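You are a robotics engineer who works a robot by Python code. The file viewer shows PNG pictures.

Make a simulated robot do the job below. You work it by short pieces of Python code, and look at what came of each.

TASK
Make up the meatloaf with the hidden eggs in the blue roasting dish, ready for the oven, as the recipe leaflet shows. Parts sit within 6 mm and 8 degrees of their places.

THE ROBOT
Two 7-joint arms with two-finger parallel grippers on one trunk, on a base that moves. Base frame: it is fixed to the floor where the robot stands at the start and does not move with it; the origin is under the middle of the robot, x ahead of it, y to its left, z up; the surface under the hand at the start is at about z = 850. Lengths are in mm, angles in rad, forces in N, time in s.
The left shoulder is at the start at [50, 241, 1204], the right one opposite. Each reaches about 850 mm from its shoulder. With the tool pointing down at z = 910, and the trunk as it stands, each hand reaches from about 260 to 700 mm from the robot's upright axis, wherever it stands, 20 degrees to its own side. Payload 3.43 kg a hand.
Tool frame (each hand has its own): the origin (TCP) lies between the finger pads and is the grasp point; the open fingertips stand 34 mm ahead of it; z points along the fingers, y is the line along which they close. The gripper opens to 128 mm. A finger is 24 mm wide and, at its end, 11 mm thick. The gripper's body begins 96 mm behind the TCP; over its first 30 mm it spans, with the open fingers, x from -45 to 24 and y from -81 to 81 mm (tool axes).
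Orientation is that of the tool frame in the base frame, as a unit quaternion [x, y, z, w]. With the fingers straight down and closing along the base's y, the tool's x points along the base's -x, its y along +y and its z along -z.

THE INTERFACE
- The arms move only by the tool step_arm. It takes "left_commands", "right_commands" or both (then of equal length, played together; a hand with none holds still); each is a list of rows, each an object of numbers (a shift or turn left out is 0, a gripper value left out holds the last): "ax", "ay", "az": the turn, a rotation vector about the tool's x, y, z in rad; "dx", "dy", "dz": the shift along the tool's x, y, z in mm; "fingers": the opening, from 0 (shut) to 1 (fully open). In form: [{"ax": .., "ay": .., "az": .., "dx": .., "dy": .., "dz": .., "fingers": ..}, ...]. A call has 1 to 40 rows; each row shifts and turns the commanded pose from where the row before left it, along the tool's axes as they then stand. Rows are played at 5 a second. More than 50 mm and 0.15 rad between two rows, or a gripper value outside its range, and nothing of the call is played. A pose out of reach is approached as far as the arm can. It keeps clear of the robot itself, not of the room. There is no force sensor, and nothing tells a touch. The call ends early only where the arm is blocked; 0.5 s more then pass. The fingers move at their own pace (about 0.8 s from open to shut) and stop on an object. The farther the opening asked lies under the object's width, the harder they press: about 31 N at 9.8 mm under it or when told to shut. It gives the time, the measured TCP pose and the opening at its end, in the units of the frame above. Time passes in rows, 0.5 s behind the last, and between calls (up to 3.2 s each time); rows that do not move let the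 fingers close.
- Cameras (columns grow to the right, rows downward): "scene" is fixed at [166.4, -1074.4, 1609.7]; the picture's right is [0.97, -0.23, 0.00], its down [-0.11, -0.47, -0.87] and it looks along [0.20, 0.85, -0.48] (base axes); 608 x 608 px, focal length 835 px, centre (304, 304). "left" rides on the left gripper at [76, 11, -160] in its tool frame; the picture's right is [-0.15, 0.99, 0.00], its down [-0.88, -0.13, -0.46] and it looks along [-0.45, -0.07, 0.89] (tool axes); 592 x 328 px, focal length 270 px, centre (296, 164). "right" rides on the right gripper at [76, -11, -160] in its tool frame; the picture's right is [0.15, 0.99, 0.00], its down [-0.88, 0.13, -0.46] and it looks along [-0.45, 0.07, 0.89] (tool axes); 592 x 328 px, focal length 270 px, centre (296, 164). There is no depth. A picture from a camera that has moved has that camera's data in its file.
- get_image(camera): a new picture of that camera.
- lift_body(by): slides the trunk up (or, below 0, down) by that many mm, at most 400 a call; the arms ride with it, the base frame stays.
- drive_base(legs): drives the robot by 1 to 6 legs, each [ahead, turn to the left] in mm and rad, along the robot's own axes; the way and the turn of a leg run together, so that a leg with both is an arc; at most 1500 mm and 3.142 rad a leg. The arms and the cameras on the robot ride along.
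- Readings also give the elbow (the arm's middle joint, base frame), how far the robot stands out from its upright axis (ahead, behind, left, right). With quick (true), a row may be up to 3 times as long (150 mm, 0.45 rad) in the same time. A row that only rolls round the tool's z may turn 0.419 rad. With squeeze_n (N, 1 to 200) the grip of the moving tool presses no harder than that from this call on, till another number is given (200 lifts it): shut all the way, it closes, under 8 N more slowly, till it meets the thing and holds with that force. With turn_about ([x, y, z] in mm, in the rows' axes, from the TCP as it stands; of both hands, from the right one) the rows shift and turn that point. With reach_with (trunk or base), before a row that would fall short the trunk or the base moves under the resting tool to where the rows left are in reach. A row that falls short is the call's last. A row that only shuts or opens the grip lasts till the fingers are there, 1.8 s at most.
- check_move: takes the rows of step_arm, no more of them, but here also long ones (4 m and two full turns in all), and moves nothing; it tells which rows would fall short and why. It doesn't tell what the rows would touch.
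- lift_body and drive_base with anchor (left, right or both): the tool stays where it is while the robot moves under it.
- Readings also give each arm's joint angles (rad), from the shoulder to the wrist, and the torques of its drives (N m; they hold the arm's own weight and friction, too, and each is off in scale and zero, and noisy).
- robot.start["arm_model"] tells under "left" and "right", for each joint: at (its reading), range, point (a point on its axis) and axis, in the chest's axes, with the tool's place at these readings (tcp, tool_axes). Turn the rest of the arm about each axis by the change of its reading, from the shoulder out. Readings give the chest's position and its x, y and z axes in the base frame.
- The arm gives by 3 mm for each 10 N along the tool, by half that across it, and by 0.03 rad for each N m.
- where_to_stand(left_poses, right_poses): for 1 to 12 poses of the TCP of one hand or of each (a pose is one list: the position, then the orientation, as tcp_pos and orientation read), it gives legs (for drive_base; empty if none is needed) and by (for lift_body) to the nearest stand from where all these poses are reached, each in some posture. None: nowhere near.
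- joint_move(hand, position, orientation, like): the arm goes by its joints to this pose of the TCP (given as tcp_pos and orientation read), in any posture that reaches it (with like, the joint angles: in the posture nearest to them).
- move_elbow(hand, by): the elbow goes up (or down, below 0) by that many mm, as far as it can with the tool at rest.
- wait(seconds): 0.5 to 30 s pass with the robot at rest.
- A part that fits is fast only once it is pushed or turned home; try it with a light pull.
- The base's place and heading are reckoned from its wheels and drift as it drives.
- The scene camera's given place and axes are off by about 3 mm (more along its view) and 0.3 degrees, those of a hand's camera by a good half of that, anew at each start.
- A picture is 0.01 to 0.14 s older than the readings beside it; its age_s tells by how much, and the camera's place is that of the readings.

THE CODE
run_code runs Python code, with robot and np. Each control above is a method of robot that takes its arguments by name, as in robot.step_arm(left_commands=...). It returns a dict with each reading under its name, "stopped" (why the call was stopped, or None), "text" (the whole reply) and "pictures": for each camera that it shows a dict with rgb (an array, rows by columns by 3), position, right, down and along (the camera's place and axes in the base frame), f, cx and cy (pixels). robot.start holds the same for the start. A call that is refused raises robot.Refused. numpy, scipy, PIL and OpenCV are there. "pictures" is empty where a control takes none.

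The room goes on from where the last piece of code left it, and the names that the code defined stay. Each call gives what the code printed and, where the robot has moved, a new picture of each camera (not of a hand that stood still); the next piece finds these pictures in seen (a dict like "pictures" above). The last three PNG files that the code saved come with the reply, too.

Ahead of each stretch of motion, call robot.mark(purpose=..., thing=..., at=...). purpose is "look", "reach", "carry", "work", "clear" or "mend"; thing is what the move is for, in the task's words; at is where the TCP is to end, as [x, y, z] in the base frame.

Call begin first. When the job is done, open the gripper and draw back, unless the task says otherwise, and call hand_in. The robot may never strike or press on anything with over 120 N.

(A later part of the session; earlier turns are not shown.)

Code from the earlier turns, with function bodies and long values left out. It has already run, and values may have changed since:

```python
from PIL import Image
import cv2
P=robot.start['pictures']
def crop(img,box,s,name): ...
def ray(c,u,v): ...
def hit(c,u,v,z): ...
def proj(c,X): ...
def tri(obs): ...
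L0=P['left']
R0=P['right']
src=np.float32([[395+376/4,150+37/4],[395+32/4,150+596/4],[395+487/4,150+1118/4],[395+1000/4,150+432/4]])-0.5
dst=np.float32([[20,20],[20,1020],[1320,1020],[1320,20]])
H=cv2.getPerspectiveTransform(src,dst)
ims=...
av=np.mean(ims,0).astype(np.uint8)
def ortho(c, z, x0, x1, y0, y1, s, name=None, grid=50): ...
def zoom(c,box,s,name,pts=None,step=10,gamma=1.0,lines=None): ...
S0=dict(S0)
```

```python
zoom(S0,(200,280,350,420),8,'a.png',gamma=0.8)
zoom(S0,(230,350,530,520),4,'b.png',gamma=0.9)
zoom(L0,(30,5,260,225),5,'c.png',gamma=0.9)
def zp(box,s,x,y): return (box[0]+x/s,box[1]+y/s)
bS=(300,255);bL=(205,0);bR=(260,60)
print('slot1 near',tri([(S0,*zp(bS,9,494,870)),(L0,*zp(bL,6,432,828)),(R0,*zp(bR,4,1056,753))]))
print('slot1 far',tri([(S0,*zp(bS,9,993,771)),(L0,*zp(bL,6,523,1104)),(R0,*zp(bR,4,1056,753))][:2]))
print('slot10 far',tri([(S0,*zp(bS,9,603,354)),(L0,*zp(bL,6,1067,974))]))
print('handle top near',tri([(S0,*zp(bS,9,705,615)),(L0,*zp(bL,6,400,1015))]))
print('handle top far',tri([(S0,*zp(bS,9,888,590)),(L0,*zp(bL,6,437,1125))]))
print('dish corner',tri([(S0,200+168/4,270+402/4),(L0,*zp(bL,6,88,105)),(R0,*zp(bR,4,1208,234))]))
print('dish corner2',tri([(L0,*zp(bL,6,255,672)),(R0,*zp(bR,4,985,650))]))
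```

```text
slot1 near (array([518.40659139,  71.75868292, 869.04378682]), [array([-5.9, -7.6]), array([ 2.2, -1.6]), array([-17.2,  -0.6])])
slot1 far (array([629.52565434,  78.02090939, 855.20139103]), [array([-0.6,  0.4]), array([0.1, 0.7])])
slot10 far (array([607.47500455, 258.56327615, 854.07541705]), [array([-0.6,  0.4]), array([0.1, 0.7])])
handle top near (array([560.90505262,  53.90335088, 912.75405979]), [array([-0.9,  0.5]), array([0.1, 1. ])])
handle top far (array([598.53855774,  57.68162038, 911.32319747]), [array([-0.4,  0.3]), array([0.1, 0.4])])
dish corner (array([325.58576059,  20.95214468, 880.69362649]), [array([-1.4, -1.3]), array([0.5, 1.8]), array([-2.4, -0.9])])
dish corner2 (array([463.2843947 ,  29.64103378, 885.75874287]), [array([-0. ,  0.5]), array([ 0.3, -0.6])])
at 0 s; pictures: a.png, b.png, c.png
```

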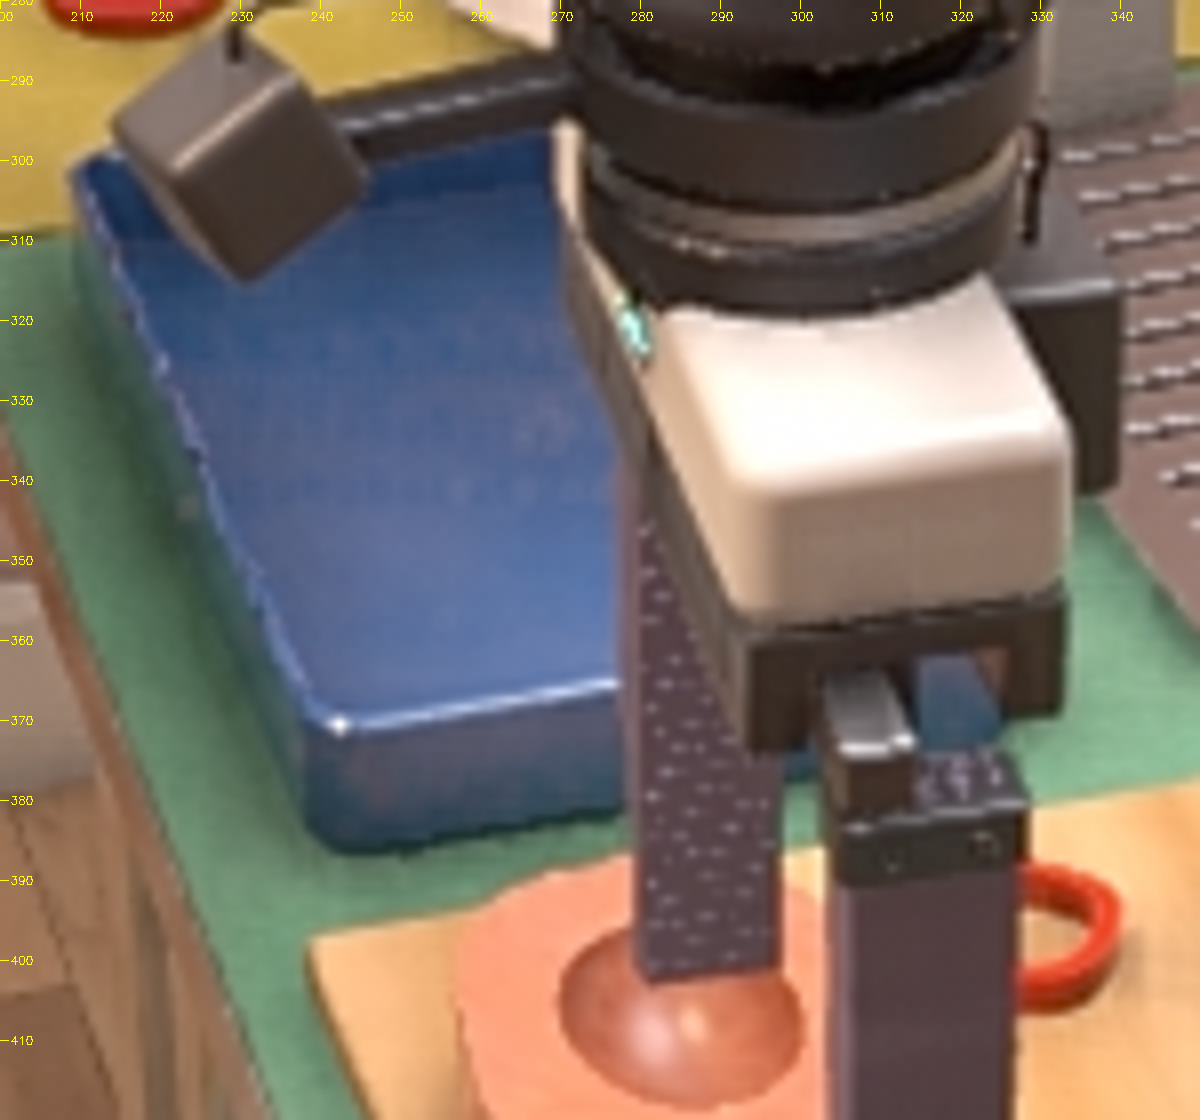

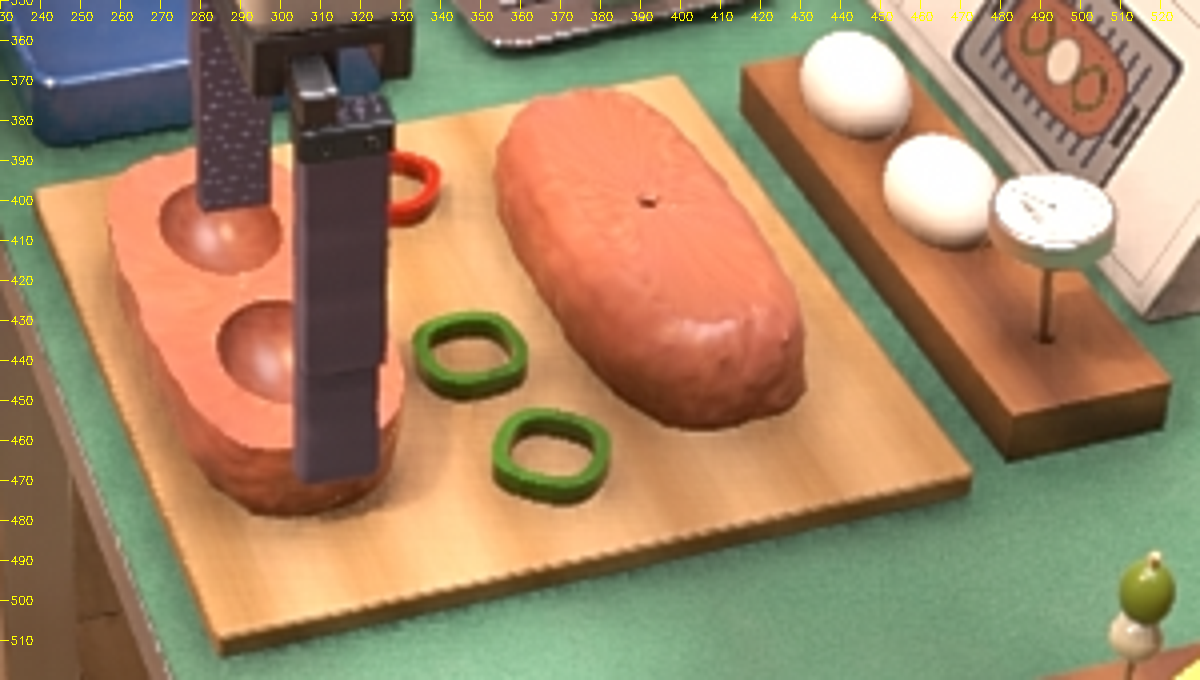

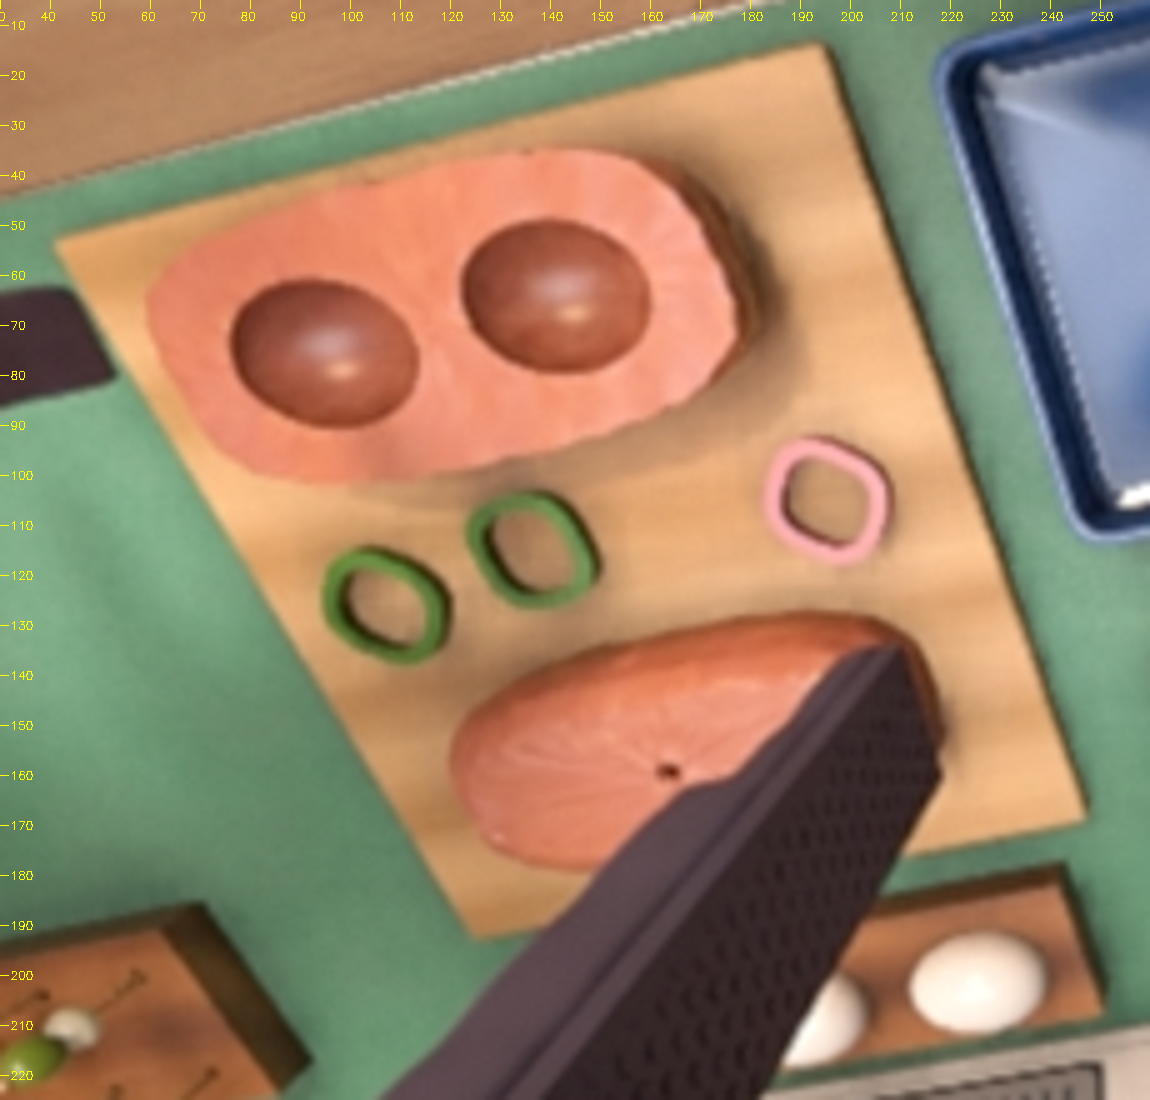

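```python
from scipy.spatial.transform import Rotation as Rot
from scipy.optimize import least_squares
np.set_printoptions(precision=1,suppress=True,linewidth=150)
S0['name']='scene';L0['name']='left';R0['name']='right'
sb=lambda x,y:(S0,230+x/4,350+y/4)
lc=lambda x,y:(L0,30+x/5,5+y/5)
rc=lambda x,y:(R0,260+x/4,60+y/4)
sa=lambda x,y:(S0,300+x/9,255+y/9)
lb=lambda x,y:(L0,205+x/6,y/6)
OBS={
'bA':[sb(37,190),lc(828,42),rc(1033,143)],
'bB':[sb(220,638),lc(53,241),rc(96,63)],
'bC':[sb(971,475),lc(478,940)],
'bD':[sb(677,75),lc(1087,818)],
'hole':[sb(648,202),lc(668,771)],
'g1':[sb(470,350),lc(531,549),rc(405,503)],
'g2':[sb(551,450),lc(384,606),rc(212,509)],
'h1':[sb(220,226),lc(556,296),rc(714,331)],
'h2':[lc(324,353),rc(428,309)],
'egg1':[sb(856,85),lc(978,982)],
'stand':[sb(741,68),lc(1058,880)],
's1n':[sa(494,870),lb(432,828)],
's1f':[sa(993,771),lb(523,1104)],
's10f':[sa(603,354),lb(1067,974)],
's2n':[sa(452,818),lb(495,812),rc(1056,753)],
'leaf':[sa(926,391),(L0,205+993/6,1146/6)],
}
CORR={k:np.zeros(6) for k in('scene','left','right')}
def corr(c,p=None):
    if p is None:p=CORR[c['name']]
    M=np.array([c['right'],c['down'],c['along']]).T
    U,_,Vt=np.linalg.svd(M);M=U@Vt
    M2=M@Rot.from_rotvec(p[3:]).as_matrix()
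    d=dict(c);d['position']=np.array(c['position'])+M@p[:3];d['right'],d['down'],d['along']=M2.T
    return d
for k,o in OBS.items(): print(k,tri(o))
def BA(OBS,extra=None,verbose=True):
    keys=list(OBS);X0=np.array([tri(OBS[k])[0] for k in keys])
    names=['scene','left','right']
    sig={'scene':np.array([3,3,5,.005,.005,.005]),'left':np.array([1.7,1.7,2.5,.003,.003,.003]),'right':np.array([1.7,1.7,2.5,.003,.003,.003])}
    def f(x):
        C={n:x[6*i:6*i+6]*sig[n] for i,n in enumerate(names)};X=x[18:].reshape(-1,3);r=list(x[:18]);cache={}
        for k,Xk in zip(keys,X):
            for c,u,v in OBS[k]:
                if id(c) not in cache: cache[id(c)]=corr(c,C[c['name']])
                r+=list((proj(cache[id(c)],Xk)-[u,v])/0.4)
        if extra: r+=extra(dict(zip(keys,X)))
        return np.array(r)
    s=least_squares(f,np.r_[np.zeros(18),X0.ravel()],loss='soft_l1')
    for i,n in enumerate(names): CORR[n]=s.x[6*i:6*i+6]*sig[n]; print(n,CORR[n][:3],np.degrees(CORR[n][3:]).round(2).tolist())
    X=dict(zip(keys,s.x[18:].reshape(-1,3)))
    if verbose:
        for k in keys: print(k,X[k],[np.round(proj(corr(c),X[k])-[u,v],1) for c,u,v in OBS[k]])
    return X
def ex(X):
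    return [(X[k][2]-X['bA'][2])/0.3 for k in('bB','bC','bD')]+[(X['g1'][2]-X['g2'][2])/.3,(X['h1'][2]-X['h2'][2])/.3]+[(X[k][2]-X['s1n'][2])/0.3 for k in('s1f','s10f','s2n')]
XP=BA(OBS,ex)
```

```text
bA (array([313.2, -18.4, 857.7]), [array([-1.7, -1.1]), array([0.6, 1.3]), array([-2.6,  0.1])])
bB (array([ 330. , -278.8,  857.4]), [array([-1.3, -0.2]), array([0.8, 0.8]), array([-0.7,  0.2])])
bC (array([ 598.9, -260.7,  856.5]), [array([-0.1,  0.1]), array([0. , 0.1])])
bD (array([581.3,  -2.6, 856.6]), [array([-0.7,  0.4]), array([0.1, 0.7])])
hole (array([ 522.7, -133.1,  894.2]), [array([-0.7,  0.4]), array([0.1, 0.7])])
g1 (array([ 446.5, -164.8,  866.6]), [array([-0.9, -0.9]), array([0.7, 1.2]), array([-1.1, -1.3])])
g2 (array([ 458.2, -224.7,  866.5]), [array([-0.8, -0.4]), array([0.5, 1. ]), array([-0.6, -1. ])])
h1 (array([ 367.7, -107.3,  894. ]), [array([-1.2, -1.1]), array([0.8, 1. ]), array([-2. , -0.6])])
h2 (array([ 371.9, -182.9,  895.7]), [array([0. , 0.4]), array([ 0.3, -0.5])])
egg1 (array([636.1, -56. , 877.9]), [array([-0.6,  0.4]), array([0.1, 0.5])])
stand (array([602.4, -17.5, 866. ]), [array([-0.9,  0.6]), array([0.1, 0.9])])
s1n (array([526.7,  65.6, 856. ]), [array([-0.4,  0.2]), array([0. , 0.4])])
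s1f (array([629.5,  78. , 855.2]), [array([-0.6,  0.4]), array([0.1, 0.7])])
s10f (array([607.5, 258.6, 854.1]), [array([-0.6,  0.4]), array([0.1, 0.7])])
s2n (array([520.1,  88.6, 863.8]), [array([-3.2, -4.4]), array([ 1.2, -0.5]), array([-9.5, -1.2])])
leaf (array([672. , 234.5, 850.1]), [array([-0.2,  0.2]), array([0.1, 0.3])])
scene [-0.3  0.2 -1.4] [0.15, -0.16, -0.05]
left [-0.6  0.3 -1.2] [-0.03, -0.02, -0.02]
right [ 0.7 -0.   1.7] [0.29, -0.14, -0.01]
bA [311.7 -19.7 860.3] [array([-0.1,  0.1]), array([-0.3,  0.3]), array([0.3, 0. ])]
bB [ 328.3 -278.3  860.3] [array([-0.1, -0.1]), array([ 0.2, -0.2]), array([-0.2,  0.1])]
bC [ 596.  -259.2  860.3] [array([ 0.2, -0.2]), array([-0.1, -0.5])]
bD [578.4  -1.9 860.4] [array([0. , 0.6]), array([ 0.3, -0.1])]
hole [ 520.2 -131.9  898.2] [array([-0.,  0.]), array([0. , 0.1])]
g1 [ 444.2 -165.1  869.4] [array([0.1, 0. ]), array([-0. ,  0.3]), array([ 0.1, -0.3])]
g2 [ 455.8 -224.5  869.4] [array([-0.1,  0.2]), array([-0.1,  0. ]), array([0.2, 0.1])]
h1 [ 366.  -108.1  896.4] [array([0.2, 0. ]), array([ 0., -0.]), array([ 0.1, -0.1])]
h2 [ 371.1 -184.   896.4] [array([-0. , -0.1]), array([0. , 0.1])]
egg1 [632.7 -55.2 882.7] [array([-0.1,  0.1]), array([0. , 0.1])]
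stand [599.2 -16.9 871.2] [array([-0.3,  0.2]), array([0. , 0.5])]
s1n [523.3  65.5 861.6] [array([ 0.3, -0.2]), array([-0.1, -0.3])]
s1f [625.3  77.6 861.5] [array([-0.2, -0.1]), array([-0.1,  0.3])]
s10f [602.4 255.9 861.6] [array([-0.1,  0. ]), array([0. , 0.1])]
s2n [520.7  86.  861.7] [array([ 0. , -0.5]), array([ 0.4, -0.6]), array([-10.5,  -0.1])]
leaf [666.5 232.2 857.4] [array([ 0.1, -0.1]), array([-0. , -0.1])]
at 0 s; pictures: none, as the robot has not moved
```

```python
OBS['s2n']=OBS['s2n'][:2]
OBS['s3n']=[sa(406,765),lb(559,795),rc(1056,753)]
XP=BA(OBS,ex)
ortho(corr(L0),858,480,680,10,310,4,'a.png',grid=20)
ortho(corr(L0),885,290,490,0,300,4,'b.png',grid=20)
ortho(corr(R0),885,290,490,0,300,4,'c.png',grid=20);
```

```text
scene [-1.  -1.6 -0.4] [0.07, -0.07, 0.05]
left [-0.2  0.5 -0.6] [-0.08, -0.01, 0.02]
right [ 0.  -0.4  2.2] [0.07, 0.05, -0.06]
bA [312.4 -18.9 859.9] [array([-0.5, -0. ]), array([-0.2,  0.1]), array([0.1, 0.3])]
bB [ 329.2 -277.8  859.9] [array([-0.,  0.]), array([ 0.1, -0.1]), array([-0.1,  0. ])]
bC [ 596.9 -259.1  859.8] [array([ 0.2, -0.3]), array([-0.2, -0.5])]
bD [579.6  -1.8 860. ] [array([-0. ,  0.4]), array([0.2, 0. ])]
hole [ 521.2 -131.8  897.6] [array([-0.1,  0. ]), array([0. , 0.1])]
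g1 [ 445.1 -164.5  869. ] [array([ 0. , -0.2]), array([0.1, 0.3]), array([-0.1, -0.4])]
g2 [ 456.7 -224.   869. ] [array([-0.,  0.]), array([-0. ,  0.1]), array([ 0., -0.])]
h1 [ 366.7 -107.4  896. ] [array([-0., -0.]), array([ 0.1, -0.1]), array([-0.1,  0. ])]
h2 [ 371.9 -183.5  896. ] [array([-0.1, -0.1]), array([0. , 0.1])]
egg1 [634.  -55.2 881.8] [array([-0.1,  0.1]), array([0. , 0.1])]
stand [600.5 -16.9 870.3] [array([-0.3,  0.2]), array([0. , 0.6])]
s1n [524.8  65.9 860.1] [array([0.2, 0. ]), array([ 0. , -0.3])]
s1f [627.   77.8 860.1] [array([-0.2,  0. ]), array([-0. ,  0.3])]
s10f [604.4 256.5 860.1] [array([-0.2, -0. ]), array([-0. ,  0.2])]
s2n [522.5  85.6 860.2] [array([ 0.3, -0. ]), array([ 0. , -0.3])]
leaf [668.7 232.8 855.7] [array([ 0.1, -0.1]), array([-0. , -0.1])]
s3n [520.1 105.3 860.6] [array([ 0.9, -0.1]), array([-0.1, -0.1]), array([ 0.2, -0.2])]
at 0 s; pictures: a.png, b.png, c.png
```

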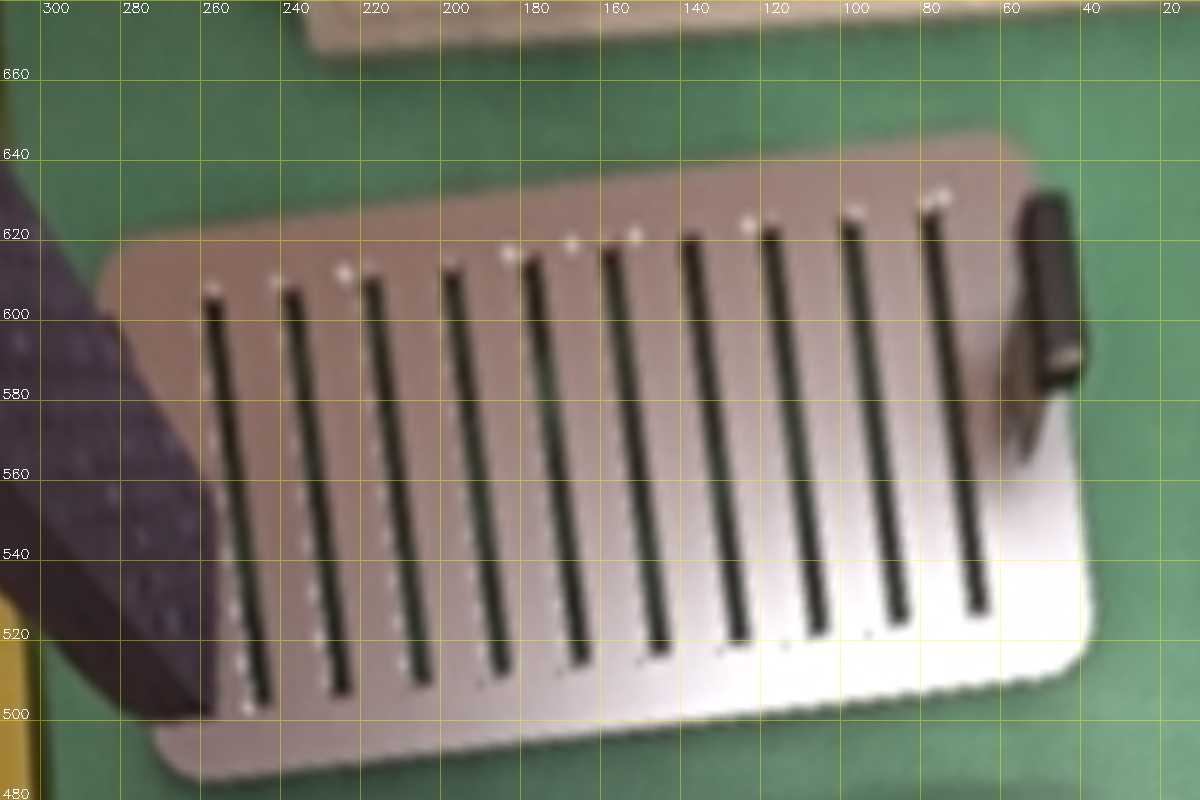

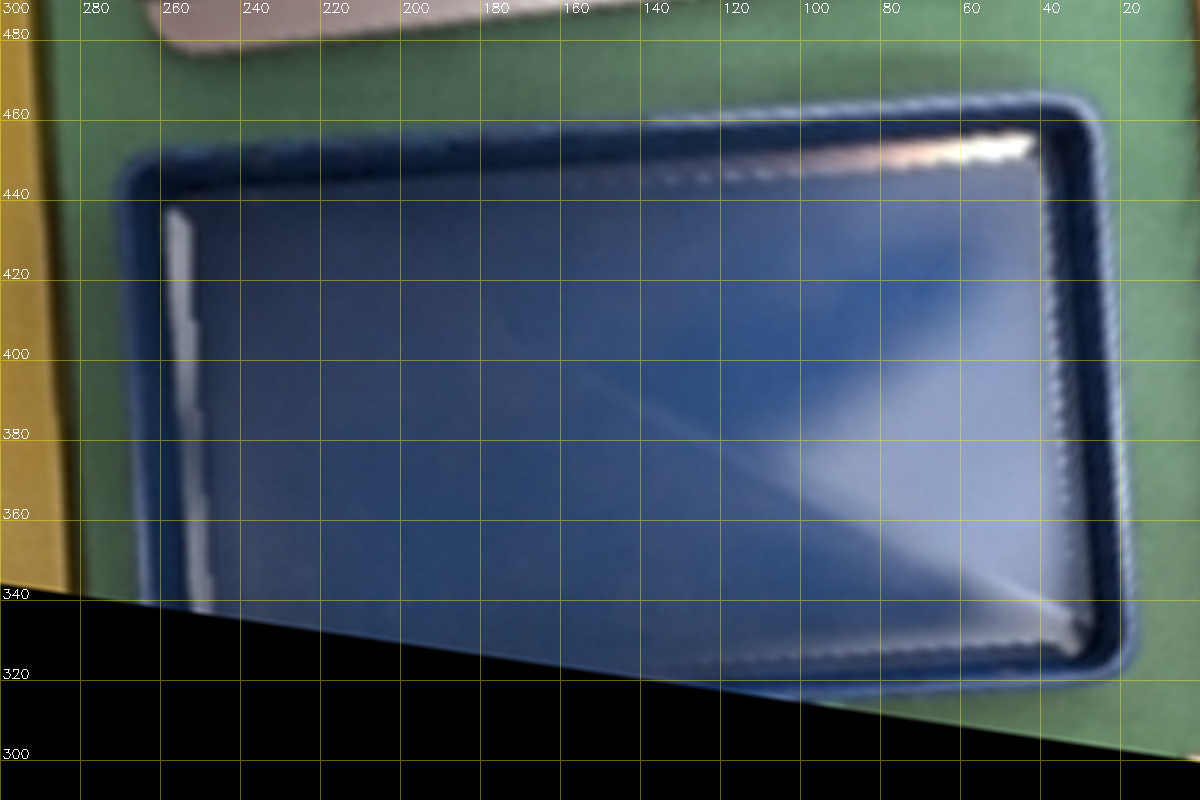

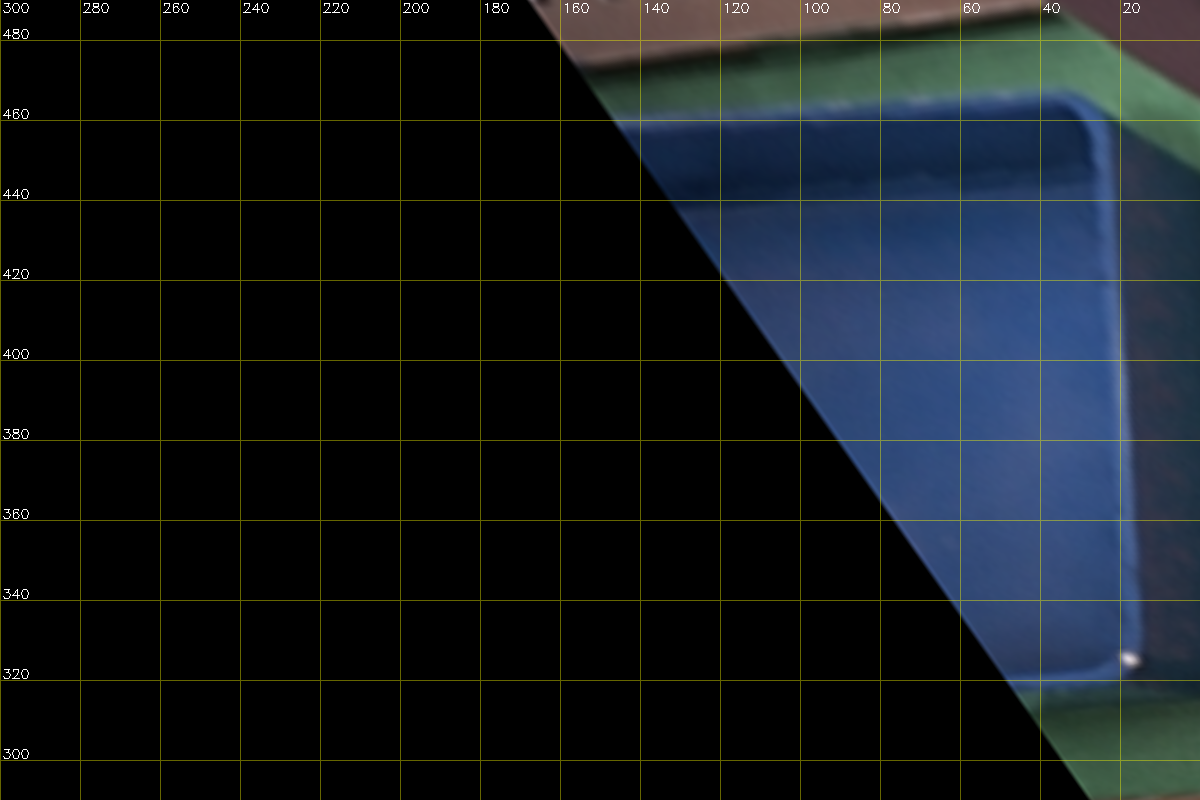

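```python
from scipy.spatial.transform import Slerp
RD=Rot.from_quat([0,1,0,0])
def ori(yaw=0,lean=0,leandir=0):
    # yaw about base z (deg); lean: fingers tip toward the direction leandir (deg) by lean (deg)
    a=np.radians(leandir);ax=np.array([np.sin(a),-np.cos(a),0])
    return Rot.from_rotvec(ax*np.radians(lean))*Rot.from_euler('z',yaw,degrees=True)*RD
st=robot.start
CMD={h:[np.array(st[h+'_tcp_pos'],float),Rot.from_quat(st[h+'_orientation']),1.0] for h in('left','right')}
LAST=st
def dense(h,wps,blend=35):
    p0,R0_,f0=CMD[h]
    pts=[p0]+[np.array(w[0],float) for w in wps];Rs=[R0_];fs=[f0]
    for w in wps:
        Rs.append(w[1] if len(w)>1 and w[1] is not None else Rs[-1]);fs.append(w[2]/128 if len(w)>2 and w[2] is not None else fs[-1])
    n=len(pts)-1;T=np.linspace(0,n,200*n+1)
    PP=np.array([np.interp(T,range(n+1),[p[i] for p in pts]) for i in range(3)]).T
    for k in range(1,n):
        l0=np.linalg.norm(pts[k]-pts[k-1]);l1=np.linalg.norm(pts[k+1]-pts[k])
        if min(l0,l1)<1e-6: continue
        a=min(0.5,blend/l0);b=min(0.5,blend/l1)
        A=pts[k]+(pts[k-1]-pts[k])*a;B=pts[k]+(pts[k+1]-pts[k])*b
        m=(T>=k-a)&(T<=k+b);t=np.where(T[m]<k,0.5*(T[m]-k+a)/a,0.5+0.5*(T[m]-k)/b)[:,None]
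        PP[m]=(1-t)**2*A+2*t*(1-t)*pts[k]+t*t*B
    RR=Slerp(range(n+1),Rot.concatenate(Rs))(T);FF=np.interp(T,range(n+1),fs)
    ds=np.maximum(np.linalg.norm(np.diff(PP,axis=0),axis=1),(RR[:-1].inv()*RR[1:]).magnitude()*320)+1e-9
    return PP,RR,FF,np.r_[0,np.cumsum(ds)]
def prof(n,ramp=3):
    v=np.minimum(np.minimum(np.arange(1,n+1)/(ramp+.0),np.arange(n,0,-1)/(ramp+1.)),1);return np.cumsum(v)/v.sum(),1/v.sum()
def nrows(L,v):
    n=1
    while prof(n)[1]*L>v:n+=1
    return n
def sample(D,n):
    PP,RR,FF,S=D;s=prof(n)[0]*S[-1];s[-1]=S[-1]
    idx=np.interp(s,S,np.arange(len(S)))
    sl=Slerp(np.arange(len(S)),RR)
    return [(np.array([np.interp(i,np.arange(len(S)),PP[:,j]) for j in range(3)]),sl(i),float(np.interp(i,np.arange(len(S)),FF))) for i in idx]
def torows(h,poses):
    p,R,f=CMD[h];rows=[]
    for q,Q,g in poses:
        d=R.inv().apply(q-p);a=(R.inv()*Q).as_rotvec()
        rows.append(dict(dx=float(d[0]),dy=float(d[1]),dz=float(d[2]),ax=float(a[0]),ay=float(a[1]),az=float(a[2]),fingers=float(np.clip(g,0,1))));p,R=q,Q
    return rows
def plan(v=42,blend=35,**W):
    D={h:dense(h,w,blend) for h,w in W.items()};n=max(nrows(d[3][-1],v) for d in D.values())
    return {h:sample(d,n) for h,d in D.items()}
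def hold(PL,n,f=None):
    for h in PL:
        p,R,g=PL[h][-1];PL[h]+=[(p,R,g if f is None else f/128)]*n
    return PL
def report(r):
    print('t',r['clock'],'stopped',r['stopped'],'chest',r['chest position'])
    for h in('left','right'):
        e=(Rot.from_quat(r[h+'_orientation'])*CMD[h][1].inv()).as_rotvec()
        print(h,r[h+'_tcp_pos'],'err',np.array(r[h+'_tcp_pos'])-CMD[h][0],np.degrees(e).round(2).tolist(),'grip',r[h+'_grip_width'],'q',r[h+'_joint angles'],'elbow',r[h+'_elbow'],'tau',r[h+'_joint torques'])
def run(PL,**kw):
    global LAST
    r=robot.step_arm(**{h+'_commands':torows(h,p) for h,p in PL.items()},**kw)
    for h,p in PL.items(): CMD[h]=list(p[-1])
    LAST=r;report(r)
    if r['stopped']: print(r['text'])
    return r
def check(PL):
    r=robot.check_move(**{h+'_commands':torows(h,p) for h,p in PL.items()});print(len(list(PL.values())[0]),'rows:',r['text']);return r
def cam(n):
    c=dict(robot.get_image(camera=n)['pictures'][n]);c['name']=n;return c
def rz(a): return Rot.from_euler('z',a,degrees=True)
RC=np.array([564.6,161.2,860.]);RY=7.05
for o in [[(S0,*zp(bS,9,705,615)),(L0,*zp(bL,6,400,1015))],[(S0,*zp(bS,9,888,590)),(L0,*zp(bL,6,437,1125))]]:
    X=tri([(corr(c),u,v) for c,u,v in o]);print(X,rz(-RY).apply(X[0]-RC))
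def box(c,yaw,lo,hi):
    V=[[x,y,z] for x in(lo[0],hi[0]) for y in(lo[1],hi[1]) for z in(lo[2],hi[2])];V=rz(yaw).apply(V)+c
    return [[V[i],V[j]] for i in range(8) for j in range(i) if bin(i^j).count('1')==1]
def rrect(c,yaw,a,b,r,z=0):
    t=np.linspace(0,np.pi/2,8);Q=[]
    for k,(sx,sy) in enumerate([(1,1),(-1,1),(-1,-1),(1,-1)]):
        Q+=[[sx*(a-r)+r*np.cos(u+k*np.pi/2),sy*(b-r)+r*np.sin(u+k*np.pi/2),z] for u in t]
    Q.append(Q[0]);return rz(yaw).apply(Q)+c
def rackl(c,y): return box(c,y,(-20,-112,42),(20,-102,57))+box(c,y,(-20,102,42),(20,112,57))+[rrect(c,y,68,118,14)]
zoom(corr(S0),(300,255,440,375),9,'a.png',gamma=0.8,lines=rackl(RC,RY))
zoom(corr(L0),(250,90,415,200),7,'b.png',gamma=0.8,lines=rackl(RC,RY))
hl=RC+rz(RY).apply([0,107,0]);hr=RC+rz(RY).apply([0,-107,0]);print(hl,hr)
for lean in(0,6,10):
    Rr=ori(RY,lean,RY);gr=np.r_[hr[:2],909]-Rr.apply([0,0,21])
    check(plan(left=[(np.r_[hl[:2],975],ori(RY),40),(np.r_[hl[:2],930],)],right=[(gr+[0,0,45],Rr,40),(gr,)]))
```

```text
(array([558.8,  54.1, 917. ]), [array([-0.4,  0.2]), array([0. , 0.4])]) [ -18.9 -105.5   57. ]
(array([596.2,  57.8, 915.6]), [array([ 0., -0.]), array([-0. , -0.1])]) [  18.7 -106.5   55.6]
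[551.5 267.4 860. ] [577.7  55.  860. ]
13 rows: right hand would fall short: row 5, 6, 7, 8, 9, 10, 11, 12 (row 5: joint 1, 2 at its end (1 is at the shoulder); short by 14.0 mm and 0.0 rad; the last pose is in reach with the trunk moved by -50.0 mm; with reach_with the robot looks for a place from which the rows are in reach)
13 rows: right hand would fall short: row 5, 6, 7, 8, 9, 10, 11, 12 (row 5: joint 1, 2 at its end (1 is at the shoulder); short by 8.0 mm and 0.0 rad; another posture of the arm reaches the last pose; with reach_with the robot looks for a place from which the rows are in reach)
13 rows: right hand would fall short: row 5, 6, 7, 8, 9, 10, 11, 12 (row 5: joint 1, 2 at its end (1 is at the shoulder); short by 4.0 mm and 0.0 rad; another posture of the arm reaches the last pose; with reach_with the robot looks for a place from which the rows are in reach)
at 0 s; pictures: scene, a.png, b.png
```

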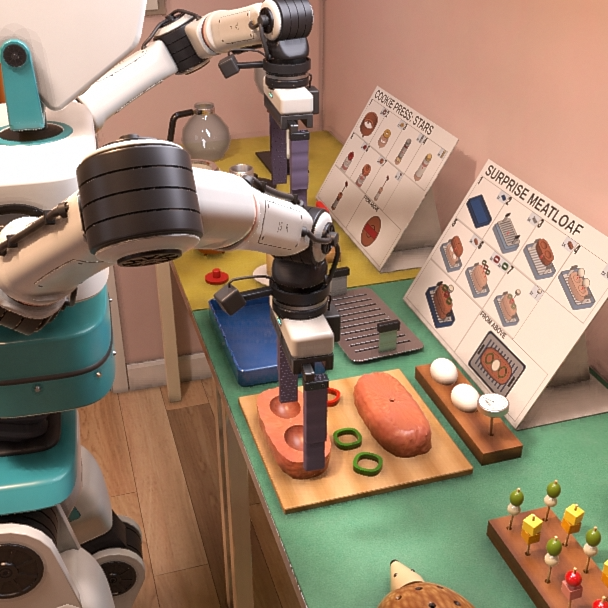

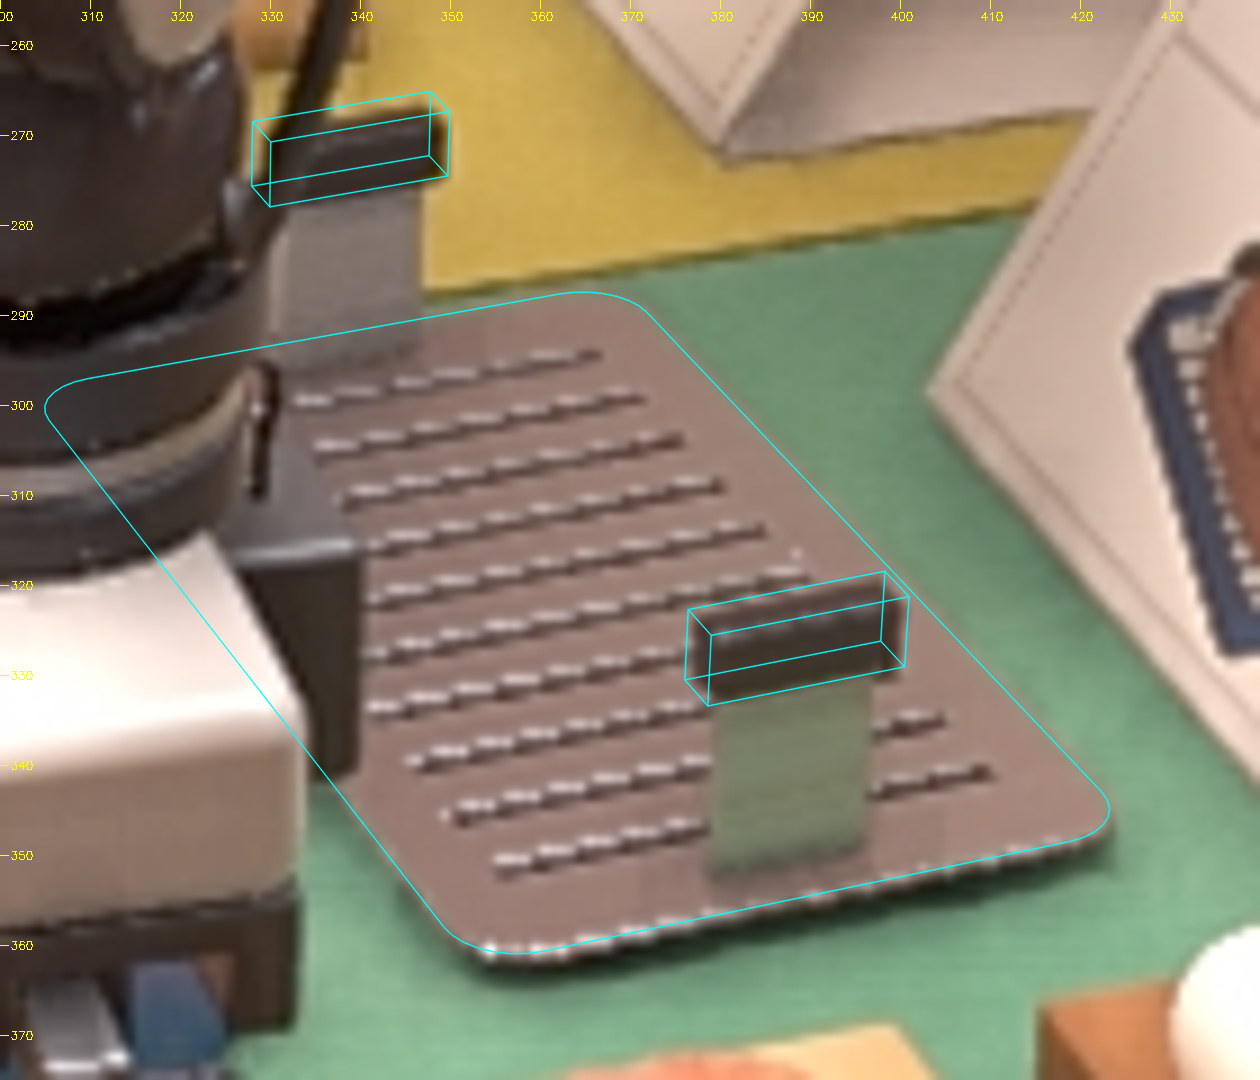

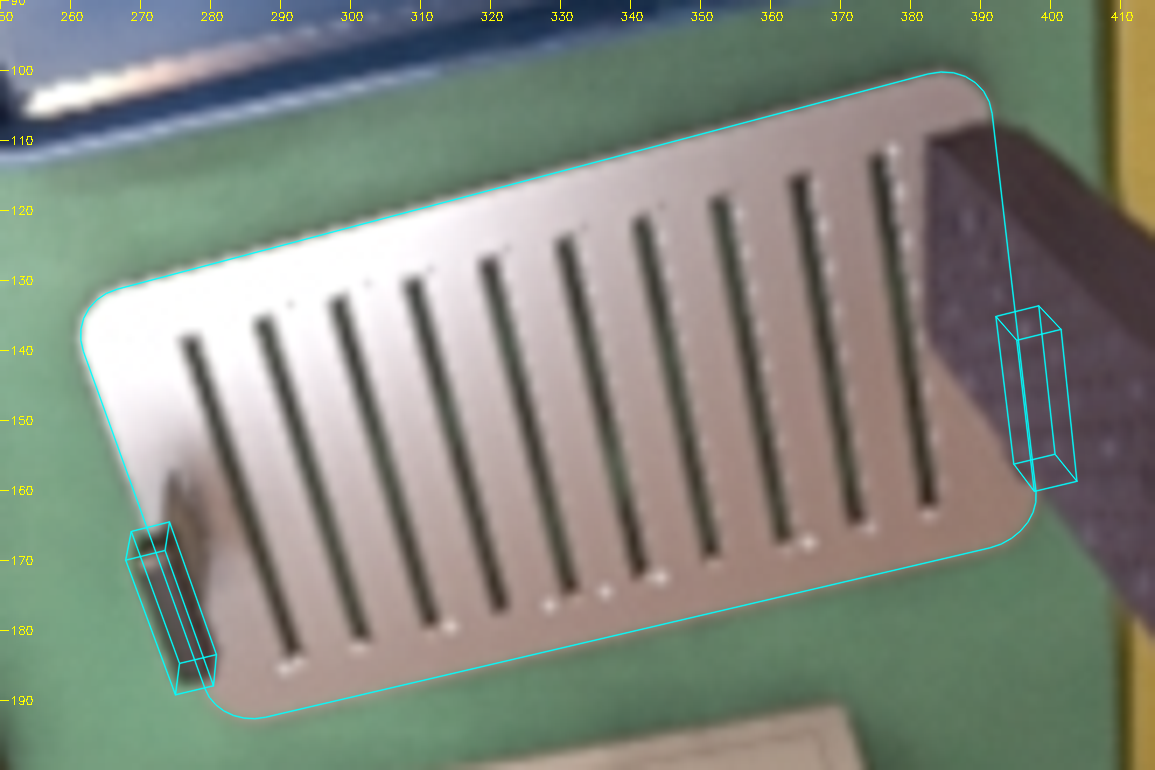

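```python
AM=robot.start['arm_model'];CH=np.array(st['chest position'],float)
def fk(h,q,ch=None):
    m=AM[h];R=np.eye(3);t=np.zeros(3);pts=[]
    for i in range(7):
        a=np.array(m['axis'][i],float);a/=np.linalg.norm(a);p=np.array(m['point'][i],float)
        pts.append(R@p+t)
        Ri=Rot.from_rotvec(a*(q[i]-m['at'][i])).as_matrix()
        t=R@(p-Ri@p)+t;R=R@Ri
    c=CH if ch is None else ch
    return R@np.array(m['tcp'])+t+c,Rot.from_matrix(R@np.array(m['tool_axes']).T),np.array(pts)+c
def ik(h,p,R,q0,ch=None,w=0.5):
    lo,hi=np.array(AM[h]['range']).T
    def f(q):
        a,b,_=fk(h,q,ch);return np.r_[a-p,300*(b*R.inv()).as_rotvec(),w*(q-q0)]
    s=least_squares(f,np.clip(q0,lo+.03,hi-.03),bounds=(lo+.02,hi-.02));return s.x,np.linalg.norm(s.fun[:6])
q0=np.array(st['right_joint angles']);lo,hi=np.array(AM['right']['range']).T
rng=np.random.default_rng(0)
Rr=ori(RY,8,RY);gr=np.r_[hr[:2],909]-Rr.apply([0,0,21]);tp=gr+[-10,0,60]
sols=[]
for i in range(60):
    q,e=ik('right',tp,Rr,rng.uniform(lo,hi),w=0.05)
    if e<1: sols.append(q)
for q in sorted(sols,key=lambda q:q[2]):
    tr=[fk('right',q0+(q-q0)*t) for t in np.linspace(0,1,21)];T=np.array([a[0] for a in tr])
    u=(T[-1]-T[0]);u/=np.linalg.norm(u);dev=np.linalg.norm(np.cross(T-T[0],u),axis=1).max()
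    print(q.round(2).tolist(),'elbow',tr[-1][2][3],'minz',T[:,2].min().round(),'dev',dev.round())
```

```text
[2.02, -0.29, -2.47, 0.91, -0.61, 1.09, -2.46] elbow [ 319.8 -140.4 1317.1] minz 957.0 dev 294.0
[1.97, -0.24, -2.34, 0.91, 2.35, -1.13, 0.75] elbow [ 328.5 -154.1 1306.9] minz 902.0 dev 116.0
[1.84, -0.15, -2.03, 0.91, 1.99, -1.27, 0.85] elbow [ 344.3 -178.1 1275.7] minz 893.0 dev 140.0
[1.83, -0.15, -2.02, 0.91, 1.98, -1.27, 0.85] elbow [ 344.8 -178.9 1274.2] minz 893.0 dev 141.0
[1.81, -0.13, -1.96, 0.91, -1.23, 1.3, -2.28] elbow [ 346.9 -181.9 1267.7] minz 970.0 dev 335.0
[1.76, -0.12, -1.86, 0.91, -1.34, 1.35, -2.27] elbow [ 350.3 -186.7 1254.6] minz 971.0 dev 342.0
[1.72, -0.11, -1.79, 0.91, 1.72, -1.39, 0.88] elbow [ 352.2 -189.2 1244.9] minz 885.0 dev 158.0
[1.7, -0.1, -1.75, 0.91, -1.46, 1.41, -2.26] elbow [ 353.  -190.1 1240.3] minz 972.0 dev 349.0
[1.7, -0.1, -1.74, 0.91, -1.47, 1.41, -2.26] elbow [ 353.1 -190.3 1239.4] minz 972.0 dev 349.0
[1.69, -0.1, -1.73, 0.91, 1.66, -1.42, 0.89] elbow [ 353.4 -190.6 1237.2] minz 883.0 dev 163.0
[1.65, -0.1, -1.66, 0.91, -1.56, 1.46, -2.25] elbow [ 354.5 -191.8 1227.7] minz 972.0 dev 354.0
[1.62, -0.1, -1.59, 0.91, 1.52, -1.49, 0.89] elbow [ 355.1 -192.2 1219.1] minz 879.0 dev 174.0
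[1.58, -0.1, -1.52, 0.91, 1.44, -1.53, 0.88] elbow [ 355.4 -192.1 1209.2] minz 877.0 dev 179.0
[1.51, -0.11, -1.36, 0.91, -1.86, 1.61, -2.27] elbow [ 354.6 -189.4 1188.4] minz 972.0 dev 368.0
[1.4, -0.14, -1.15, 0.91, 1.05, -1.71, 0.82] elbow [ 350.4 -180.4 1161.1] minz 863.0 dev 209.0
[1.34, -0.17, -1.02, 0.91, 0.91, -1.77, 0.79] elbow [ 346.1 -172.3 1146. ] minz 858.0 dev 219.0
[1.26, -0.23, -0.82, 0.91, 0.68, -1.85, 0.71] elbow [ 337.  -155.9 1125.6] minz 850.0 dev 236.0
[1.23, -0.26, -0.75, 0.91, 0.59, -1.87, 0.67] elbow [ 332.9 -148.8 1119.2] minz 847.0 dev 243.0
[1.17, -0.34, -0.56, 0.91, 0.34, -1.92, 0.57] elbow [ 320.8 -127.8 1105.9] minz 840.0 dev 261.0
[1.14, -0.38, -0.47, 0.91, 0.23, -1.93, 0.53] elbow [ 314.9 -117.9 1102. ] minz 836.0 dev 270.0
[1.14, -0.38, -0.47, 0.91, 0.23, -1.93, 0.53] elbow [ 314.9 -117.9 1102. ] minz 836.0 dev 270.0
[1.14, -0.38, -0.47, 0.91, 0.23, -1.93, 0.53] elbow [ 314.9 -117.9 1102. ] minz 836.0 dev 270.0
[1.14, -0.38, -0.47, 0.91, 0.23, -1.93, 0.53] elbow [ 314.9 -117.9 1102. ] minz 836.0 dev 270.0
[1.14, -0.38, -0.47, 0.91, 0.23, -1.93, 0.53] elbow [ 314.9 -117.9 1102. ] minz 836.0 dev 270.0
at 0 s; pictures: none, as the robot has not moved
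```

```python
def lowest(p,R):
    V=np.array([[x,y,34] for x in(-12,12) for y in(-75,75)]+[[x,y,-96] for x in(-45,24) for y in(-81,81)]+[[95,-11,-150]])
    return (p+R.apply(V))[:,2].min()
res=[]
for tp_ in [(400,-200,1000),(420,-170,1050),(450,-130,1000),(450,-130,1050),(480,-80,1000),(480,-80,1060),(520,-20,1000),(520,-20,1060),(545,50,1000),(545,50,1050)]:
    for q3 in(-2.45,-2.2,-1.9,-1.6,-1.3):
        for s5 in (1,):
            q,e=ik('right',np.array(tp_,float),Rr,np.array([1.9,0.2,q3,1.3,2.0,-1.2,0.8]),w=np.array([.01,.01,30,.01,.01,.01,.01]))
            if e>1: continue
            tr=[fk('right',q0+(q-q0)*t) for t in np.linspace(0,1,21)];T=np.array([a[0] for a in tr])
            u=(T[-1]-T[0]);u/=np.linalg.norm(u);dev=np.linalg.norm(np.cross(T-T[0],u),axis=1).max()
            tilt=max(np.degrees(np.arccos(-a[1].apply([0,0,1])[2])) for a in tr)
            print(tp_,q.round(2).tolist(),'minz',T[:,2].min().round(),'low',round(min(lowest(a[0],a[1]) for a in tr)),'dev',dev.round(),'tilt',round(tilt),'mid',T[10])
```

```text
(400, -200, 1000) [2.4, 0.69, -2.45, 2.16, 1.85, -0.97, 1.03] minz 987.0 low 920 dev 77.0 tilt 40 mid [ 375.  -236.8  993.4]
(400, -200, 1000) [2.21, 0.82, -2.2, 2.16, 1.73, -1.17, 1.08] minz 987.0 low 918 dev 58.0 tilt 32 mid [ 368.  -282.9  987.7]
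(400, -200, 1000) [1.95, 0.91, -1.9, 2.16, 1.62, -1.36, 1.1] minz 981.0 low 918 dev 61.0 tilt 25 mid [ 359.2 -317.9  986.1]
(400, -200, 1000) [1.69, 0.94, -1.6, 2.16, 1.54, -1.52, 1.1] minz 977.0 low 920 dev 61.0 tilt 19 mid [ 352.3 -339.6  986.2]
(400, -200, 1000) [1.43, 0.92, -1.3, 2.16, 1.46, -1.69, 1.09] minz 973.0 low 921 dev 61.0 tilt 15 mid [ 347.  -353.4  986. ]
(420, -170, 1050) [2.52, 0.52, -2.45, 2.04, 2.12, -0.97, 0.91] minz 1001.0 low 943 dev 98.0 tilt 47 mid [ 389.  -205.8 1023.7]
(420, -170, 1050) [2.33, 0.67, -2.2, 2.04, 1.93, -1.18, 1.02] minz 1001.0 low 941 dev 75.0 tilt 39 mid [ 386.6 -256.8 1013.1]
(420, -170, 1050) [2.08, 0.77, -1.9, 2.04, 1.79, -1.38, 1.08] minz 1001.0 low 940 dev 82.0 tilt 31 mid [ 379.  -297.7 1007.4]
(420, -170, 1050) [1.83, 0.8, -1.6, 2.04, 1.67, -1.57, 1.11] minz 1001.0 low 941 dev 84.0 tilt 25 mid [ 371.4 -324.4 1004.7]
(420, -170, 1050) [1.57, 0.78, -1.3, 2.04, 1.57, -1.75, 1.12] minz 998.0 low 941 dev 86.0 tilt 20 mid [ 364.7 -342.4 1002.1]
(450, -130, 1000) [2.35, 0.35, -2.45, 1.91, 2.09, -0.85, 0.97] minz 981.0 low 918 dev 111.0 tilt 51 mid [ 403.6 -186.8  998.9]
(450, -130, 1000) [2.17, 0.51, -2.2, 1.91, 1.86, -1.07, 1.08] minz 985.0 low 911 dev 66.0 tilt 41 mid [ 402.3 -244.5  984.7]
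(450, -130, 1000) [1.93, 0.61, -1.9, 1.91, 1.68, -1.31, 1.13] minz 974.0 low 904 dev 72.0 tilt 33 mid [ 394.2 -292.9  976.5]
(450, -130, 1000) [1.68, 0.65, -1.6, 1.91, 1.53, -1.52, 1.14] minz 964.0 low 901 dev 76.0 tilt 26 mid [ 385.5 -325.8  972.1]
(450, -130, 1000) [1.43, 0.63, -1.3, 1.91, 1.39, -1.72, 1.12] minz 955.0 low 897 dev 79.0 tilt 20 mid [ 378.  -349.2  968.3]
(450, -130, 1050) [2.47, 0.34, -2.45, 1.88, 2.24, -0.93, 0.85] minz 1001.0 low 938 dev 113.0 tilt 52 mid [ 404.3 -183.  1024.8]
(450, -130, 1050) [2.29, 0.5, -2.2, 1.88, 2.0, -1.13, 1.0] minz 1001.0 low 935 dev 74.0 tilt 44 mid [ 405.8 -238.8 1010.4]
(450, -130, 1050) [2.05, 0.6, -1.9, 1.88, 1.81, -1.35, 1.08] minz 1001.0 low 931 dev 82.0 tilt 35 mid [ 399.7 -286.3 1001.4]
(450, -130, 1050) [1.81, 0.64, -1.6, 1.88, 1.66, -1.56, 1.12] minz 994.0 low 929 dev 87.0 tilt 29 mid [ 391.8 -318.8  996.1]
(450, -130, 1050) [1.56, 0.62, -1.3, 1.88, 1.52, -1.77, 1.12] minz 987.0 low 926 dev 89.0 tilt 23 mid [ 384.4 -342.1  991.5]
(480, -80, 1000) [2.31, 0.15, -2.45, 1.71, 2.25, -0.84, 0.89] minz 975.0 low 914 dev 124.0 tilt 56 mid [ 419.2 -165.2  997.6]
(480, -80, 1000) [2.14, 0.31, -2.2, 1.71, 1.96, -1.05, 1.04] minz 980.0 low 903 dev 73.0 tilt 47 mid [ 422.5 -225.8  979.7]
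(480, -80, 1000) [1.91, 0.42, -1.9, 1.71, 1.73, -1.29, 1.12] minz 966.0 low 894 dev 82.0 tilt 37 mid [ 416.7 -280.4  967.8]
(480, -80, 1000) [1.67, 0.46, -1.6, 1.71, 1.53, -1.51, 1.13] minz 953.0 low 886 dev 90.0 tilt 30 mid [ 408.3 -319.6  960.6]
(480, -80, 1000) [1.43, 0.44, -1.3, 1.71, 1.34, -1.73, 1.1] minz 940.0 low 879 dev 99.0 tilt 23 mid [ 400.4 -349.2  954.3]
(480, -80, 1060) [2.44, 0.15, -2.45, 1.68, 2.41, -0.94, 0.78] minz 1001.0 low 935 dev 123.0 tilt 58 mid [ 420.2 -163.4 1026.7]
(480, -80, 1060) [2.27, 0.3, -2.2, 1.68, 2.12, -1.12, 0.95] minz 1001.0 low 930 dev 78.0 tilt 49 mid [ 426.6 -220.9 1009.8]
(480, -80, 1060) [2.05, 0.41, -1.9, 1.68, 1.87, -1.34, 1.06] minz 997.0 low 924 dev 89.0 tilt 40 mid [ 423.5 -273.8  997.4]
(480, -80, 1060) [1.82, 0.45, -1.6, 1.68, 1.67, -1.56, 1.1] minz 988.0 low 919 dev 96.0 tilt 33 mid [ 416.5 -312.3  989.4]
(480, -80, 1060) [1.58, 0.43, -1.3, 1.68, 1.48, -1.78, 1.1] minz 978.0 low 913 dev 101.0 tilt 27 mid [ 409.2 -341.4  982.3]
(520, -20, 1000) [2.22, -0.05, -2.45, 1.41, 2.42, -0.91, 0.79] minz 963.0 low 895 dev 126.0 tilt 61 mid [ 437.5 -157.8  976.9]
(520, -20, 1000) [2.07, 0.09, -2.2, 1.41, 2.09, -1.08, 0.95] minz 961.0 low 884 dev 88.0 tilt 52 mid [ 445.4 -216.2  960.9]
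(520, -20, 1000) [1.87, 0.19, -1.9, 1.41, 1.79, -1.29, 1.04] minz 946.0 low 872 dev 104.0 tilt 42 mid [ 444.2 -274.   948.7]
(520, -20, 1000) [1.66, 0.23, -1.6, 1.41, 1.54, -1.51, 1.06] minz 932.0 low 862 dev 119.0 tilt 34 mid [ 438.7 -319.2  940.5]
(520, -20, 1000) [1.45, 0.21, -1.3, 1.41, 1.29, -1.72, 1.02] minz 917.0 low 852 dev 136.0 tilt 28 mid [ 432.8 -355.5  933.4]
(520, -20, 1060) [2.34, -0.05, -2.45, 1.37, 2.54, -1.02, 0.7] minz 994.0 low 916 dev 123.0 tilt 63 mid [ 440.1 -158.  1003.7]
(520, -20, 1060) [2.19, 0.08, -2.2, 1.37, 2.22, -1.16, 0.87] minz 987.0 low 909 dev 88.0 tilt 54 mid [ 450.3 -213.2  989.3]
(520, -20, 1060) [2.0, 0.18, -1.9, 1.37, 1.92, -1.35, 0.98] minz 977.0 low 902 dev 103.0 tilt 45 mid [ 451.6 -268.7  977.3]
(520, -20, 1060) [1.79, 0.22, -1.6, 1.37, 1.66, -1.56, 1.03] minz 967.0 low 895 dev 115.0 tilt 38 mid [ 447.7 -312.8  968.8]
(520, -20, 1060) [1.59, 0.19, -1.3, 1.37, 1.41, -1.77, 1.02] minz 954.0 low 887 dev 127.0 tilt 31 mid [ 442.7 -348.7  961.1]
(545, 50, 1000) [2.1, -0.26, -2.45, 1.06, 2.52, -1.04, 0.74] minz 939.0 low 864 dev 120.0 tilt 64 mid [ 449.8 -156.9  938.8]
(545, 50, 1000) [1.99, -0.15, -2.2, 1.06, 2.19, -1.16, 0.86] minz 928.0 low 853 dev 109.0 tilt 56 mid [ 462.1 -209.1  928.2]
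(545, 50, 1000) [1.83, -0.06, -1.9, 1.06, 1.85, -1.32, 0.95] minz 915.0 low 841 dev 131.0 tilt 47 mid [ 467.4 -265.9  918.6]
(545, 50, 1000) [1.65, -0.03, -1.6, 1.06, 1.54, -1.5, 0.97] minz 902.0 low 830 dev 153.0 tilt 40 mid [ 467.4 -314.9  911.4]
(545, 50, 1000) [1.48, -0.05, -1.3, 1.06, 1.24, -1.68, 0.94] minz 888.0 low 820 dev 175.0 tilt 33 mid [ 466.  -357.6  905.3]
(545, 50, 1050) [2.19, -0.26, -2.45, 1.02, 2.61, -1.13, 0.68] minz 957.0 low 881 dev 116.0 tilt 66 mid [ 454.1 -158.2  960. ]
(545, 50, 1050) [2.08, -0.16, -2.2, 1.02, 2.29, -1.23, 0.81] minz 951.0 low 875 dev 104.0 tilt 58 mid [ 467.6 -207.6  950.9]
(545, 50, 1050) [1.92, -0.08, -1.9, 1.02, 1.95, -1.38, 0.91] minz 942.0 low 866 dev 125.0 tilt 50 mid [ 474.8 -262.2  942.1]
(545, 50, 1050) [1.76, -0.05, -1.6, 1.02, 1.64, -1.55, 0.95] minz 931.0 low 858 dev 146.0 tilt 42 mid [ 476.3 -310.   935. ]
(545, 50, 1050) [1.59, -0.07, -1.3, 1.02, 1.33, -1.73, 0.93] minz 919.0 low 848 dev 167.0 tilt 36 mid [ 475.9 -352.1  928.8]
at 0 s; pictures: none, as the robot has not moved
```

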